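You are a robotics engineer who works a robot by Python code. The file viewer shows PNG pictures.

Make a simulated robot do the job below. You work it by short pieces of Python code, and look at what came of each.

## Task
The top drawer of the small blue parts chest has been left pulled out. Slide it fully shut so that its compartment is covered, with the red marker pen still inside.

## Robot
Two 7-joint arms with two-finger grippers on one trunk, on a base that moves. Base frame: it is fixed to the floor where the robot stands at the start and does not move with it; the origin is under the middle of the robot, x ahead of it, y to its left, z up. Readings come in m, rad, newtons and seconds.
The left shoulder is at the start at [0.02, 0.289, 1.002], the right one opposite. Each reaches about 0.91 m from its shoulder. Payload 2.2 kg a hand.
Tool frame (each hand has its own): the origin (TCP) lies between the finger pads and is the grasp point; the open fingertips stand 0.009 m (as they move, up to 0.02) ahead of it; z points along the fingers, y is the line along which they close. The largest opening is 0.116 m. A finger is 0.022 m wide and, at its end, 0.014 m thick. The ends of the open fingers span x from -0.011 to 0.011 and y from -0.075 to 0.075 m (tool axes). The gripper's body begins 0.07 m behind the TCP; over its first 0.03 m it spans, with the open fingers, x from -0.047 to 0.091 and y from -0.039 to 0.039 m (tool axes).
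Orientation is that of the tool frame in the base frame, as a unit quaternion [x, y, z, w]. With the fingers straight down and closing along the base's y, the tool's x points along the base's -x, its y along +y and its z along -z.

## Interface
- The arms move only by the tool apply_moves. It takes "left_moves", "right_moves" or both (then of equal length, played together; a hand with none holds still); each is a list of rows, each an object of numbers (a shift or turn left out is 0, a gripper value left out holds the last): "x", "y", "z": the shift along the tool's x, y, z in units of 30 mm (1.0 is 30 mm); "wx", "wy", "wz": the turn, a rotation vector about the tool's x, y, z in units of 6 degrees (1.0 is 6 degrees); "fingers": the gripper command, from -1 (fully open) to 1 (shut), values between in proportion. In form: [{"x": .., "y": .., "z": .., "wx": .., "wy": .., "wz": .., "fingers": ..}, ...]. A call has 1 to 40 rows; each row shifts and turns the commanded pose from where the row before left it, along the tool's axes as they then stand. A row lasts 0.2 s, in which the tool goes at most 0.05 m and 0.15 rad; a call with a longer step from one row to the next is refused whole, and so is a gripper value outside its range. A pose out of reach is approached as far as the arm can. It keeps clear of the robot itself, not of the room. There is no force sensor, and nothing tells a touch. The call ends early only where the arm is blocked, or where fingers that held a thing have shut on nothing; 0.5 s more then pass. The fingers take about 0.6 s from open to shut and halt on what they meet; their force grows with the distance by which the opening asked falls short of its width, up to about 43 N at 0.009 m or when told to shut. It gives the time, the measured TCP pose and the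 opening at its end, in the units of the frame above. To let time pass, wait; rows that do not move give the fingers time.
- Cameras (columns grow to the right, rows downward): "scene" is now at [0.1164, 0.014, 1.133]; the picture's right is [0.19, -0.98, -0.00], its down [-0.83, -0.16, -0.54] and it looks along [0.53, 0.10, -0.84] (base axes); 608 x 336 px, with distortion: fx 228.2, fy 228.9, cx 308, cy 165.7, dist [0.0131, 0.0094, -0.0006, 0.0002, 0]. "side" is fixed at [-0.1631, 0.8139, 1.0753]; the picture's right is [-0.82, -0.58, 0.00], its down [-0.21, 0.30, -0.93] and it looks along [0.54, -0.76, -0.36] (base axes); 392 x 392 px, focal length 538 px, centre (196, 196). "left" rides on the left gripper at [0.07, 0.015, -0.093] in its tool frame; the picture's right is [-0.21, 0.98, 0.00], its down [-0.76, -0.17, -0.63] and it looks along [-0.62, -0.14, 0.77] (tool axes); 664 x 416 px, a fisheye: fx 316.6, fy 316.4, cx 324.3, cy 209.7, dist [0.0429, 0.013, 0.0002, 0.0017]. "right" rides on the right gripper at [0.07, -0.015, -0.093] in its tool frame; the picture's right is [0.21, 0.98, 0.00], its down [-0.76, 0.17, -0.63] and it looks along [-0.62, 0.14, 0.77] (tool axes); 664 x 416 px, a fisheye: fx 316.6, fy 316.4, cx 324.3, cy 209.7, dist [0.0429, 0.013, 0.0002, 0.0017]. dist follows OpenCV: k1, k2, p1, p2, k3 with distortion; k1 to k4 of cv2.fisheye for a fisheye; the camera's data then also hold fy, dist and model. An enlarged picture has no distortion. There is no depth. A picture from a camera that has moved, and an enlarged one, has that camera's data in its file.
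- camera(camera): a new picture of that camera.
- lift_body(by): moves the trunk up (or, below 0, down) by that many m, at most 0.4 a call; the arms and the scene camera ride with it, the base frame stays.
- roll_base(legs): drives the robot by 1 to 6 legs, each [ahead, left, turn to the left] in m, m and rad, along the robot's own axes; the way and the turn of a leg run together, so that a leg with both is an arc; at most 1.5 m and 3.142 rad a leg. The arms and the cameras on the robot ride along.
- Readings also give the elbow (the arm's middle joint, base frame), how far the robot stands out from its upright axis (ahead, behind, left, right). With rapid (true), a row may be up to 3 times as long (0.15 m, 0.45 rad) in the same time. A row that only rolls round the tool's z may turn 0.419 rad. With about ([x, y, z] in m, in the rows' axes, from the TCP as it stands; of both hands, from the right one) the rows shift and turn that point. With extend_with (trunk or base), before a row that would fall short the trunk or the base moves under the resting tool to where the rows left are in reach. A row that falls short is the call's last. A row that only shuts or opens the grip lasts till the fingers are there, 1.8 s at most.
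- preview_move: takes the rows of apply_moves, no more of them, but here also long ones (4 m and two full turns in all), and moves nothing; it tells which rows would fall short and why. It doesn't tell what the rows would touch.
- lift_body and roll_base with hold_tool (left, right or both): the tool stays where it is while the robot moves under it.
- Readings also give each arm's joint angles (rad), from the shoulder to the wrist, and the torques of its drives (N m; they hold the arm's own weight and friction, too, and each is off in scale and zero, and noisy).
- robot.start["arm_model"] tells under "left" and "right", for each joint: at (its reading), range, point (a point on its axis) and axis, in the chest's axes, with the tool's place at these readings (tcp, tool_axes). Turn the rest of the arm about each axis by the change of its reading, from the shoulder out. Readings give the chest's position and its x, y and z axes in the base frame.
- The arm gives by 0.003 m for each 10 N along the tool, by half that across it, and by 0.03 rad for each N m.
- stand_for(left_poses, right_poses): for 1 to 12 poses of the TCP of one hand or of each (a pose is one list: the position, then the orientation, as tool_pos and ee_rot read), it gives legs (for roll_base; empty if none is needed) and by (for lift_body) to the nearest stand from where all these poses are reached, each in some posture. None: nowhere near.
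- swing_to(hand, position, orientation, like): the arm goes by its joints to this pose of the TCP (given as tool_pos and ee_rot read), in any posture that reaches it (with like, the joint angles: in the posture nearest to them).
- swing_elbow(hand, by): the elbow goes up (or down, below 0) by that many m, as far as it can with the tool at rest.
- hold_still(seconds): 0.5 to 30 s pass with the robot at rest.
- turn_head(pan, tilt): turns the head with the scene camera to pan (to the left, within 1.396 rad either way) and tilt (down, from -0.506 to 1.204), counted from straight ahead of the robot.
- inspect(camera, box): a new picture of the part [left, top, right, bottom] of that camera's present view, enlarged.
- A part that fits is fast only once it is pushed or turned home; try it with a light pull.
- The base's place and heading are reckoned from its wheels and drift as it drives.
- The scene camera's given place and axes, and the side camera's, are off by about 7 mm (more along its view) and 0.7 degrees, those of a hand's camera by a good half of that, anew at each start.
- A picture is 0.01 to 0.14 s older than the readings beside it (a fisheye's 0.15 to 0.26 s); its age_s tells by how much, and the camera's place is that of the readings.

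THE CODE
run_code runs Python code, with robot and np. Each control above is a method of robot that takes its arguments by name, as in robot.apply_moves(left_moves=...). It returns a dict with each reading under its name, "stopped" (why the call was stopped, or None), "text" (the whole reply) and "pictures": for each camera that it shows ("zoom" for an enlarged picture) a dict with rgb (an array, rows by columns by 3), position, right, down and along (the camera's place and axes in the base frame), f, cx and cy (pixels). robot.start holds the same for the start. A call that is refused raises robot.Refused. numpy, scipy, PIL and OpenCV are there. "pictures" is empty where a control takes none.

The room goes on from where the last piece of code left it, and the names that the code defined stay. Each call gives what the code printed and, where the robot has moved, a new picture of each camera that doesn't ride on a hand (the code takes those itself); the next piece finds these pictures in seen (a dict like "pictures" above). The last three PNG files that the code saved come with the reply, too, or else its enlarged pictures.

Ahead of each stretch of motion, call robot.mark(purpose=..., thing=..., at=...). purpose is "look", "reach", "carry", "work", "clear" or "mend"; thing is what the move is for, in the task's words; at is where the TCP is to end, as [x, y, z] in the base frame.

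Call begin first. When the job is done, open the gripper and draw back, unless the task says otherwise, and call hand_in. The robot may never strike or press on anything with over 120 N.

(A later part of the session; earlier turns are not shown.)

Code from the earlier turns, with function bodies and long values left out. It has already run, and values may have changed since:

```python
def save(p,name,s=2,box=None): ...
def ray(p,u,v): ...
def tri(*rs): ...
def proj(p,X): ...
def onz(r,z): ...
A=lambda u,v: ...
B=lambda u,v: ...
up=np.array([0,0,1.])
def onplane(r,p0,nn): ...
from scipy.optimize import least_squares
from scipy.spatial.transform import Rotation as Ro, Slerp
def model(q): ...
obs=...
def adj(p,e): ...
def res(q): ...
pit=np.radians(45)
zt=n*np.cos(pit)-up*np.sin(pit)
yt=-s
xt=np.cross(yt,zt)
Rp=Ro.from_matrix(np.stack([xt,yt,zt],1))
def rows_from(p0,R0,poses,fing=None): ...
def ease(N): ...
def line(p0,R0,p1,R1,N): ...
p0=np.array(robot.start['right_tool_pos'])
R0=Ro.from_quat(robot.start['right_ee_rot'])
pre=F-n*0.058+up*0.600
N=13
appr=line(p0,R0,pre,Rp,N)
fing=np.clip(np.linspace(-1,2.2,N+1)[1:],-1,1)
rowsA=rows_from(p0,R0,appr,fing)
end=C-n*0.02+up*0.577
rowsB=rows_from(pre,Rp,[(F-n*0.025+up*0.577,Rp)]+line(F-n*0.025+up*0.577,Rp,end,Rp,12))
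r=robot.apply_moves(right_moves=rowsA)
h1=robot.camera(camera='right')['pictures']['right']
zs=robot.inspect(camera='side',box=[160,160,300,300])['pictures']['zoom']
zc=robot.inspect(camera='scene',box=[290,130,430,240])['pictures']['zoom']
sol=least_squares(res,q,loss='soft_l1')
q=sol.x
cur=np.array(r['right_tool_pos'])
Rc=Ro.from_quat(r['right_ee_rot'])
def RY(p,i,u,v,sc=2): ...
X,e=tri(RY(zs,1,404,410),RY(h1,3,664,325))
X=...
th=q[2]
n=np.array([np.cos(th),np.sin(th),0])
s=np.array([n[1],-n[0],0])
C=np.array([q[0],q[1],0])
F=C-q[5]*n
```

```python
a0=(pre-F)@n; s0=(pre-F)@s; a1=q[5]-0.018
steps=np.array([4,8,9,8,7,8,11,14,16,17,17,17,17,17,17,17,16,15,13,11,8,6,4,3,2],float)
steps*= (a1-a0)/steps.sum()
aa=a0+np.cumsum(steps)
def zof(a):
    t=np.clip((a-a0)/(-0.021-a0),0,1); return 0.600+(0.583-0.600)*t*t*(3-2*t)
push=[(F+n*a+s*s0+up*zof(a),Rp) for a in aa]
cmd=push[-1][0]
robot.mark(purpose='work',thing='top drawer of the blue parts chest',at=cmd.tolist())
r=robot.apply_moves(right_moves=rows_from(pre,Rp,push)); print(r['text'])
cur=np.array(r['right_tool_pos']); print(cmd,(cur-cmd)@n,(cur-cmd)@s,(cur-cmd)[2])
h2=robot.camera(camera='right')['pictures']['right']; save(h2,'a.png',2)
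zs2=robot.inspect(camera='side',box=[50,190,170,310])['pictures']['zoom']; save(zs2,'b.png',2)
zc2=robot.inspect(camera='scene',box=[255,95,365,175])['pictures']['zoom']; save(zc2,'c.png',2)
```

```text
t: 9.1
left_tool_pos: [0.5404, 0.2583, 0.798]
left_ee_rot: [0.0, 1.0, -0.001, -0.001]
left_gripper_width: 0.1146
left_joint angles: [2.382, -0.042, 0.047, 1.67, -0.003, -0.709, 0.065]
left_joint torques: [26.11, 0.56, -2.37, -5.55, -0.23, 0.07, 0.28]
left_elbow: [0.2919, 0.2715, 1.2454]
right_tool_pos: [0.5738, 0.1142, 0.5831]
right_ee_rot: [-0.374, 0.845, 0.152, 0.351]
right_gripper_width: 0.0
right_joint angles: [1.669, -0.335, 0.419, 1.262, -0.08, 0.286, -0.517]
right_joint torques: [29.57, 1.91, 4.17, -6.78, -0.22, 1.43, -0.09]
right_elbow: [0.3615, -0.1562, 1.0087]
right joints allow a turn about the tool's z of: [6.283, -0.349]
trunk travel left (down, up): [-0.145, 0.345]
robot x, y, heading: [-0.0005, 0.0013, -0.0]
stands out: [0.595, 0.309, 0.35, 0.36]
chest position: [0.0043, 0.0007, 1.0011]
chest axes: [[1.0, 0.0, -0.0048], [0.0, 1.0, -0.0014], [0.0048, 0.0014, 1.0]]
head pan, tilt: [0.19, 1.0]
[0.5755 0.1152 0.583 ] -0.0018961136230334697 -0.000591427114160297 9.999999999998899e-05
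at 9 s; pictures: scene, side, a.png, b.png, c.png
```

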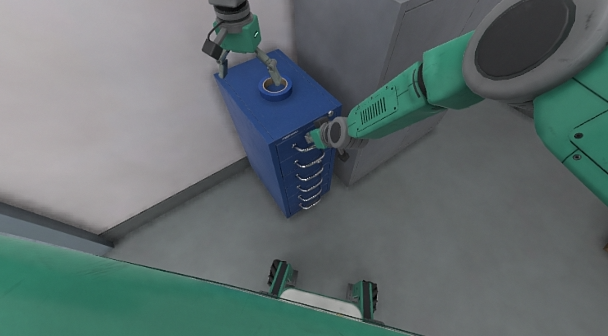

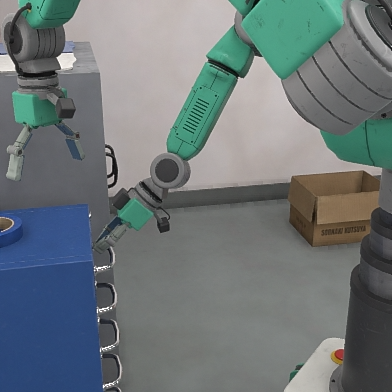

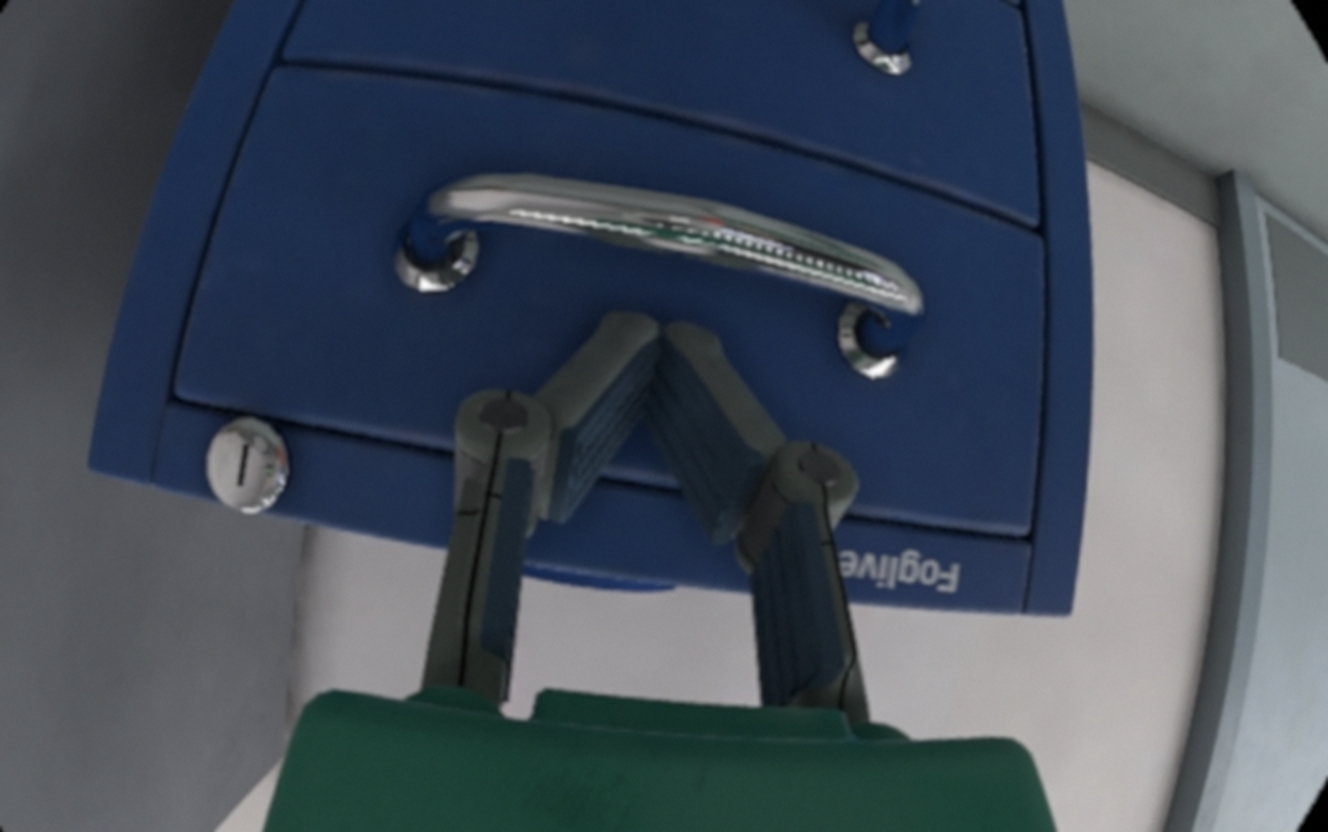

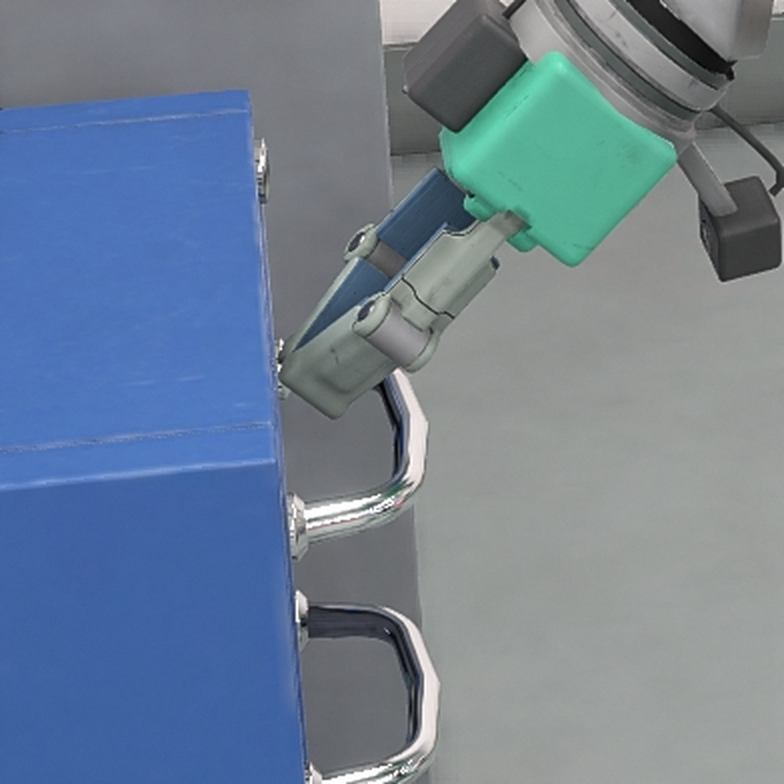

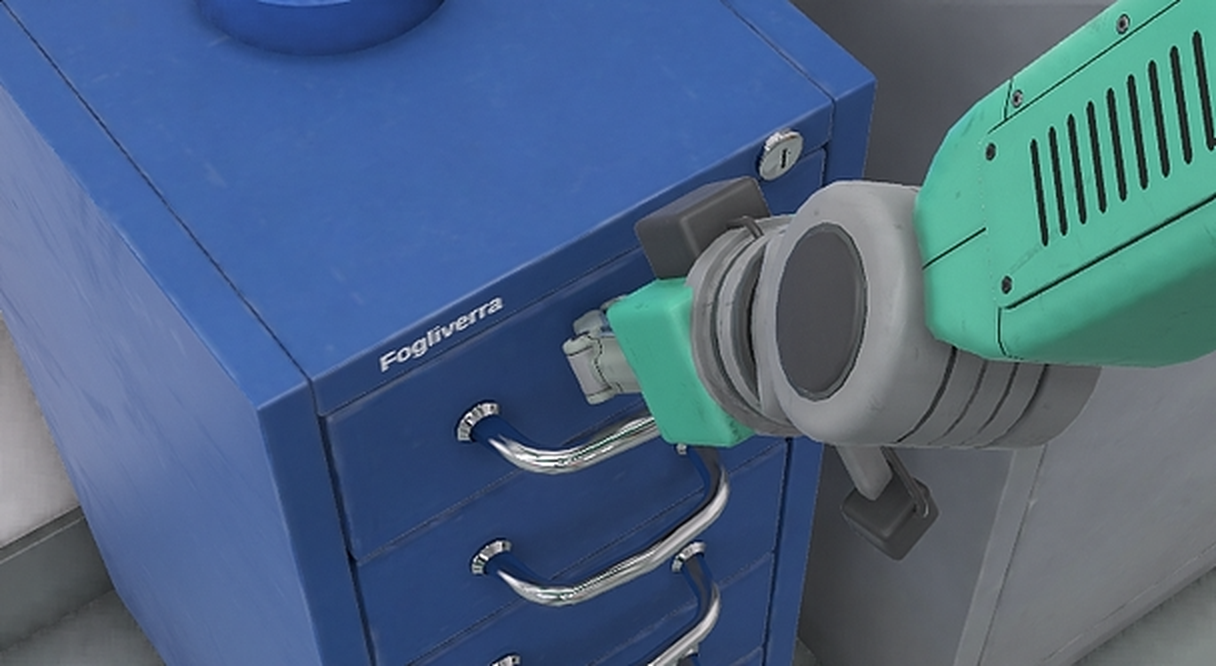

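```python
cmd2=cmd+n*0.004
robot.mark(purpose='work',thing='top drawer of the blue parts chest',at=cmd2.tolist())
prev=cur
r=robot.apply_moves(right_moves=rows_from(cmd,Rp,line(cmd,Rp,cmd2,Rp,2))); print(r['text'])
cur=np.array(r['right_tool_pos']); print((cur-prev)@n,(cur-cmd2)@n,(cur-cmd2)@s,(cur-cmd2)[2])
h3=robot.camera(camera='right')['pictures']['right']; save(h3,'a.png',2)
zs3=robot.inspect(camera='side',box=[50,190,170,310])['pictures']['zoom']; save(zs3,'b.png',2)
zc3=robot.inspect(camera='scene',box=[255,95,365,175])['pictures']['zoom']; save(zc3,'c.png',2)
```

```text
t: 9.6
left_tool_pos: [0.5403, 0.2579, 0.7983]
left_ee_rot: [0.0, 1.0, 0.0, -0.001]
left_gripper_width: 0.1146
left_joint angles: [2.382, -0.042, 0.047, 1.67, -0.003, -0.709, 0.065]
left_joint torques: [25.8, 0.47, -2.23, -5.78, -0.15, -0.06, 0.16]
left_elbow: [0.2945, 0.2716, 1.2456]
right_tool_pos: [0.574, 0.1161, 0.5835]
right_ee_rot: [-0.374, 0.846, 0.152, 0.349]
right_gripper_width: 0.0
right_joint angles: [1.665, -0.34, 0.415, 1.25, -0.077, 0.278, -0.517]
right_joint torques: [30.01, 0.02, 5.33, -9.4, -0.25, 2.06, -0.05]
right_elbow: [0.3605, -0.1571, 1.0075]
right joints allow a turn about the tool's z of: [6.283, -0.349]
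trunk travel left (down, up): [-0.145, 0.345]
robot x, y, heading: [-0.0005, 0.0012, -0.0]
stands out: [0.597, 0.309, 0.349, 0.361]
chest position: [0.0041, 0.0003, 1.0011]
chest axes: [[1.0, -0.0002, -0.0045], [0.0002, 1.0, -0.0011], [0.0045, 0.0011, 1.0]]
head pan, tilt: [0.19, 1.0]
0.0015363950962261922 -0.004359718526807316 -0.0017269842938268131 0.000500000000000056
at 10 s; pictures: scene, side, a.png, b.png, c.png
```

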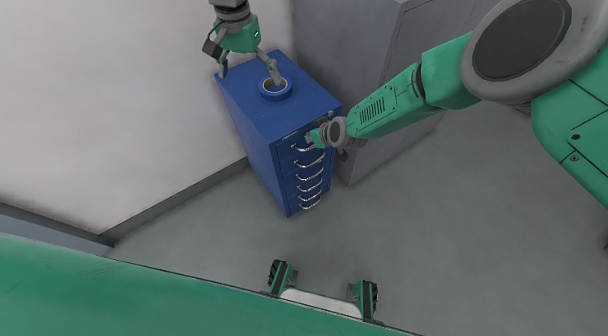

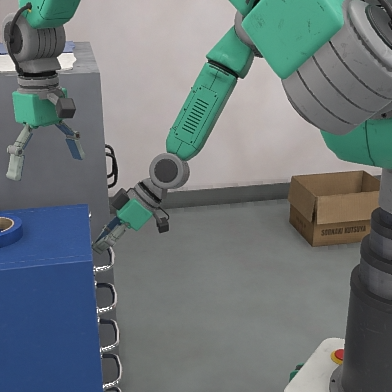

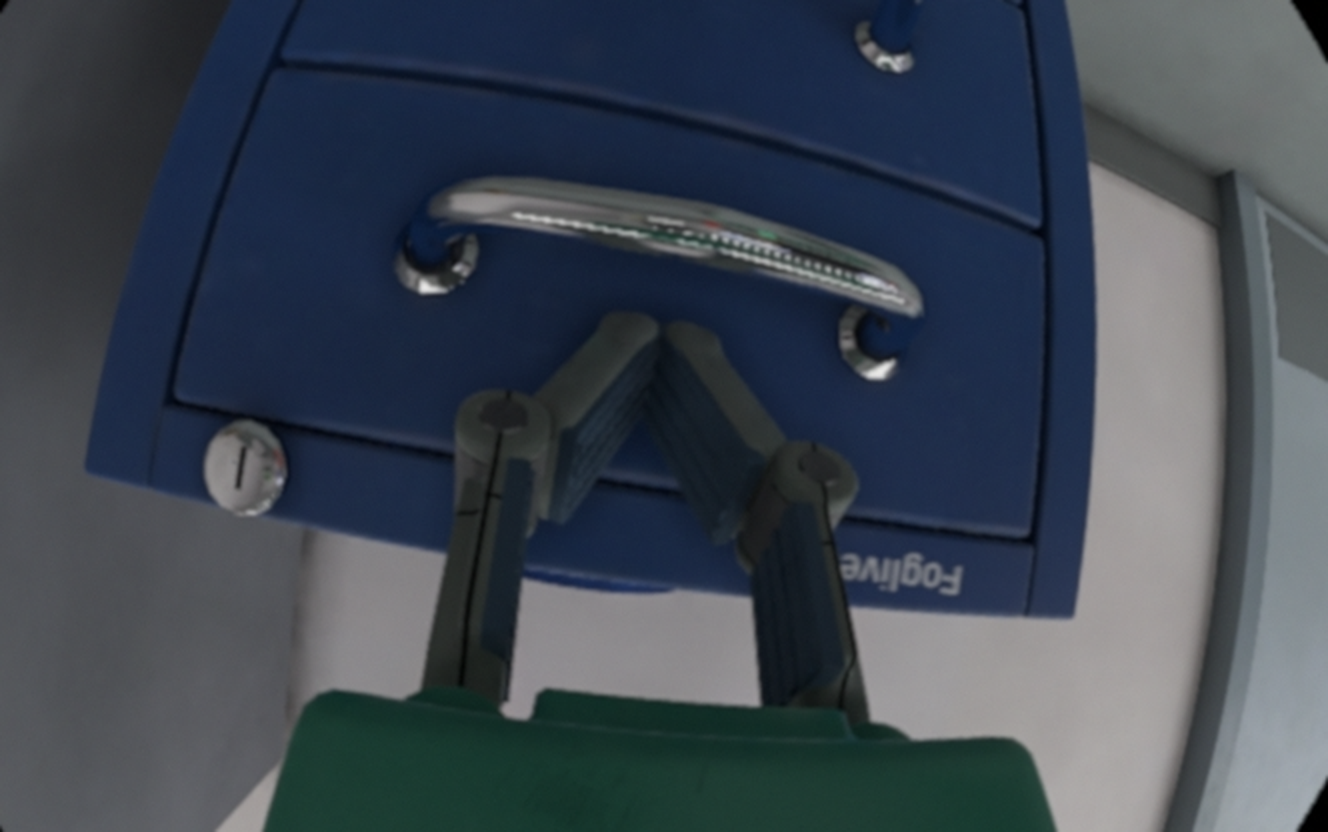

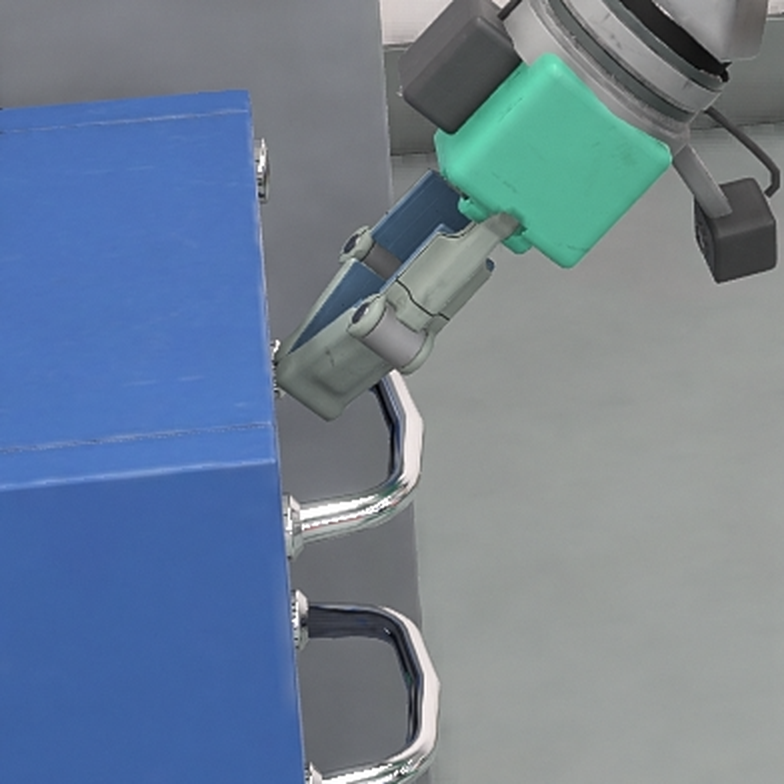

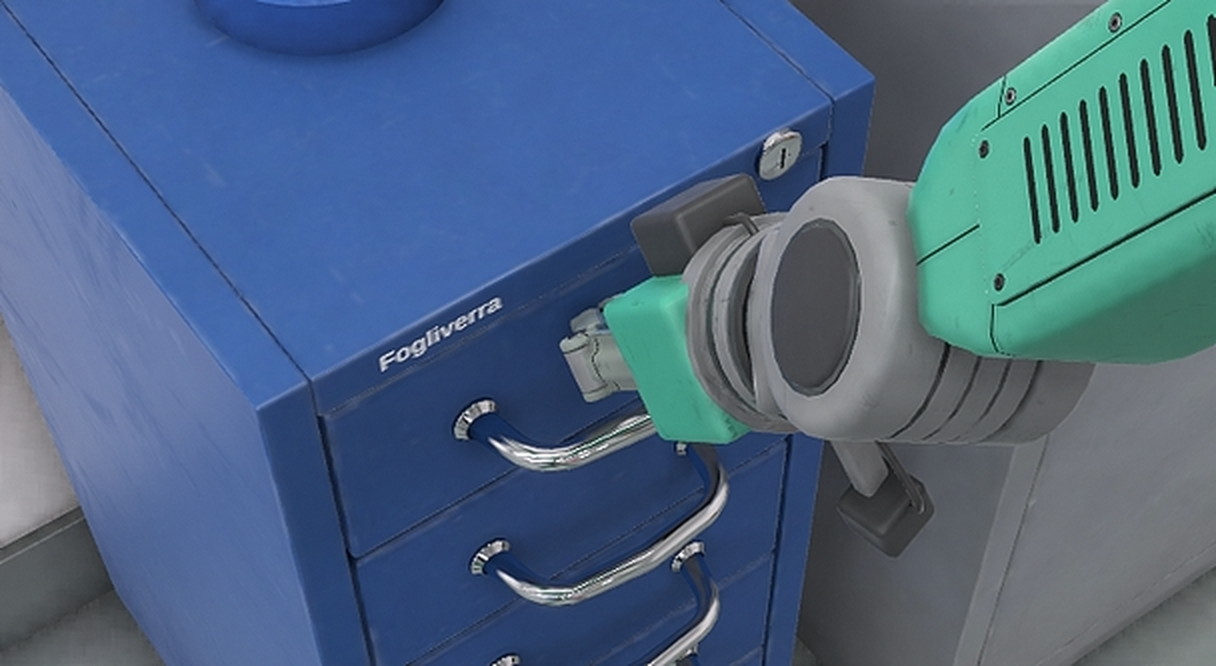

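```python
back=cmd2-n*0.13+up*0.09
robot.mark(purpose='clear',thing='top drawer of the blue parts chest',at=back.tolist())
r=robot.apply_moves(right_moves=rows_from(cmd2,Rp,line(cmd2,Rp,back,Rp,8),[1,1,0.5,-0.25,-1,-1,-1,-1])); print(r['text'])
h4=robot.camera(camera='right')['pictures']['right']; save(h4,'a.png',1.5)
zs4=robot.inspect(camera='side',box=[50,190,170,310])['pictures']['zoom']; save(zs4,'b.png',2)
zc4=robot.inspect(camera='scene',box=[255,95,365,175])['pictures']['zoom']; save(zc4,'c.png',2)
```

```text
t: 11.7
left_tool_pos: [0.5404, 0.2583, 0.798]
left_ee_rot: [0.0, 1.0, 0.0, -0.001]
left_gripper_width: 0.1146
left_joint angles: [2.381, -0.04, 0.045, 1.669, -0.005, -0.709, 0.065]
left_joint torques: [25.98, 1.6, -1.8, -5.66, -0.25, 0.05, 0.22]
left_elbow: [0.2941, 0.2704, 1.2464]
right_tool_pos: [0.4906, 0.022, 0.6731]
right_ee_rot: [-0.372, 0.846, 0.154, 0.35]
right_gripper_width: 0.1145
right_joint angles: [2.009, -0.148, 0.471, 1.909, -0.112, 0.557, -0.504]
right_joint torques: [25.99, 3.33, 4.2, -4.47, -0.18, 1.09, -0.09]
right_elbow: [0.355, -0.2232, 1.1325]
right joints allow a turn about the tool's z of: [6.283, -0.698]
trunk travel left (down, up): [-0.145, 0.345]
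robot x, y, heading: [-0.0005, 0.0013, -0.0]
stands out: [0.589, 0.309, 0.349, 0.353]
chest position: [0.0041, 0.0002, 1.001]
chest axes: [[1.0, 0.0, -0.0046], [0.0, 1.0, -0.001], [0.0046, 0.001, 1.0]]
head pan, tilt: [0.19, 1.0]
at 12 s; pictures: scene, side, a.png, b.png, c.png
```

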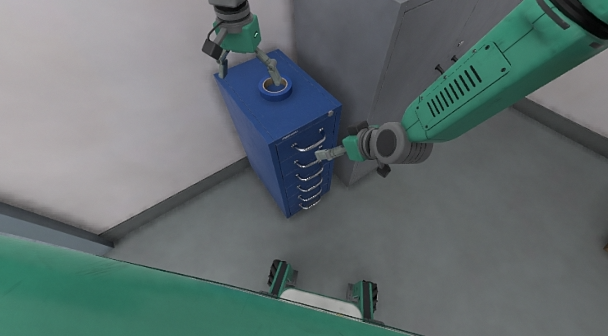

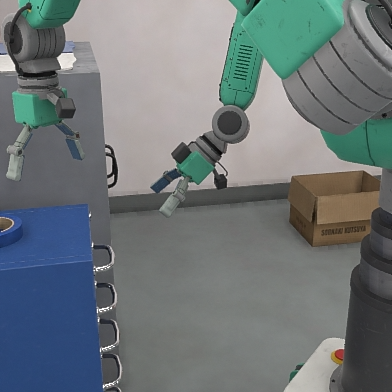

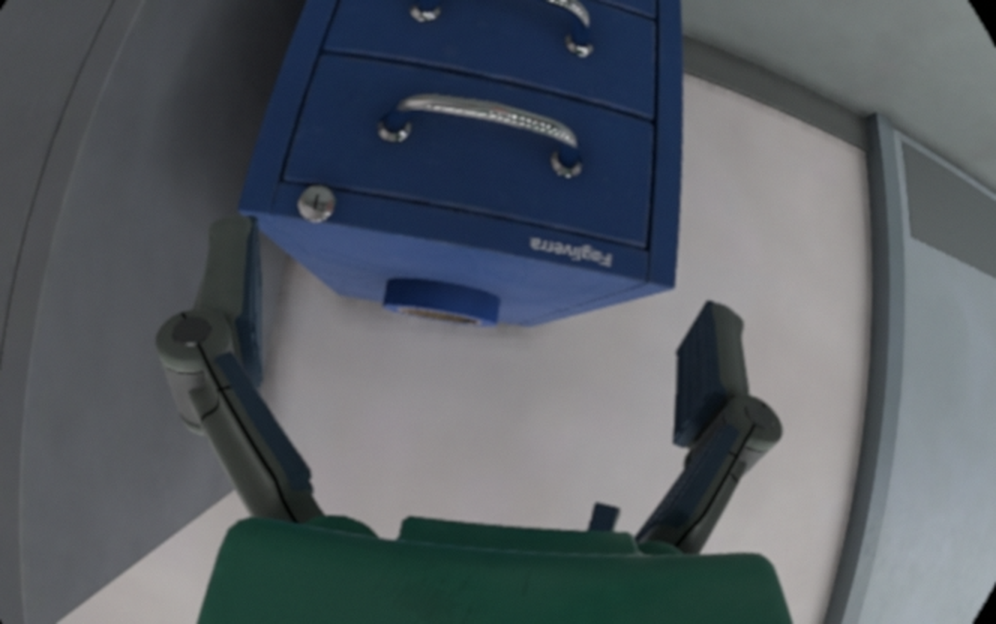

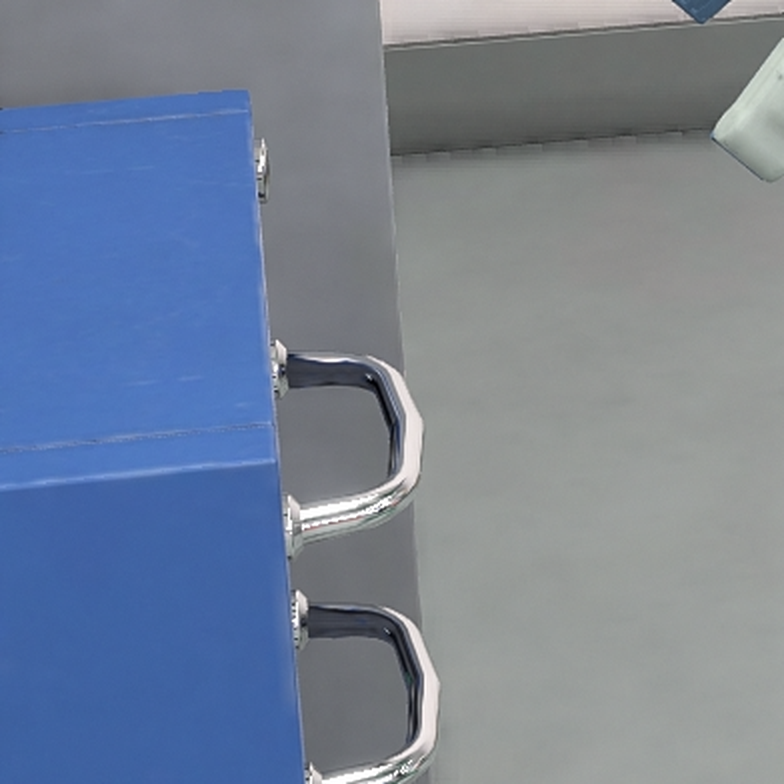

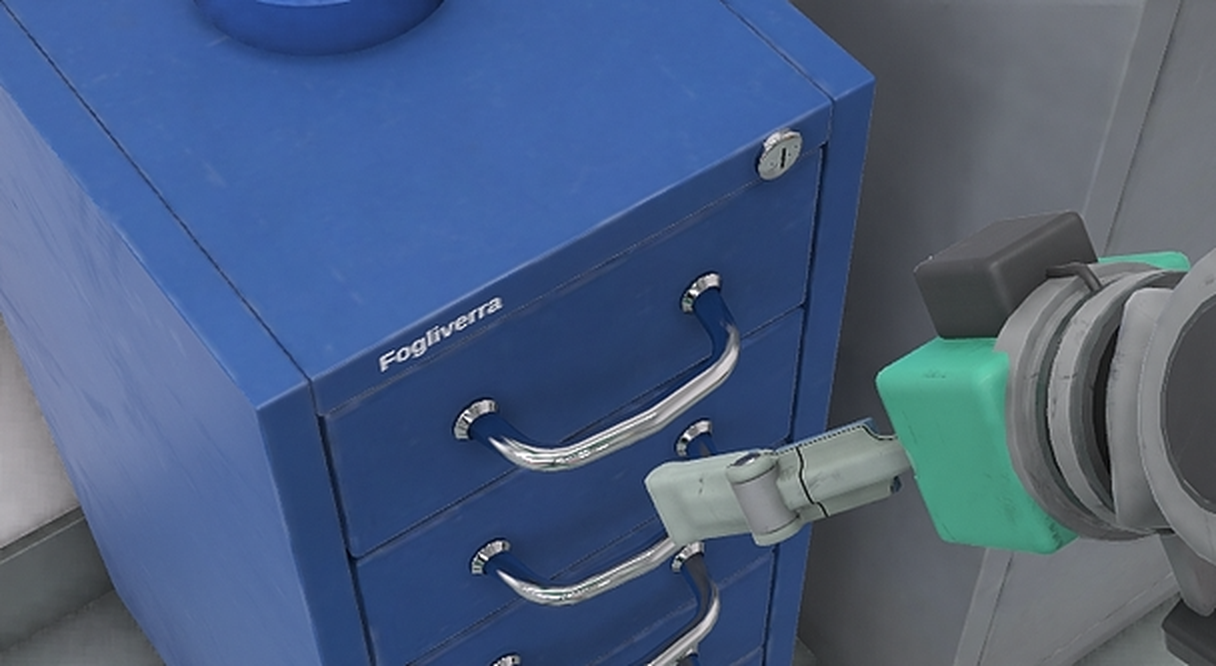

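Request:
hand_in()

```text
Handed in.
```

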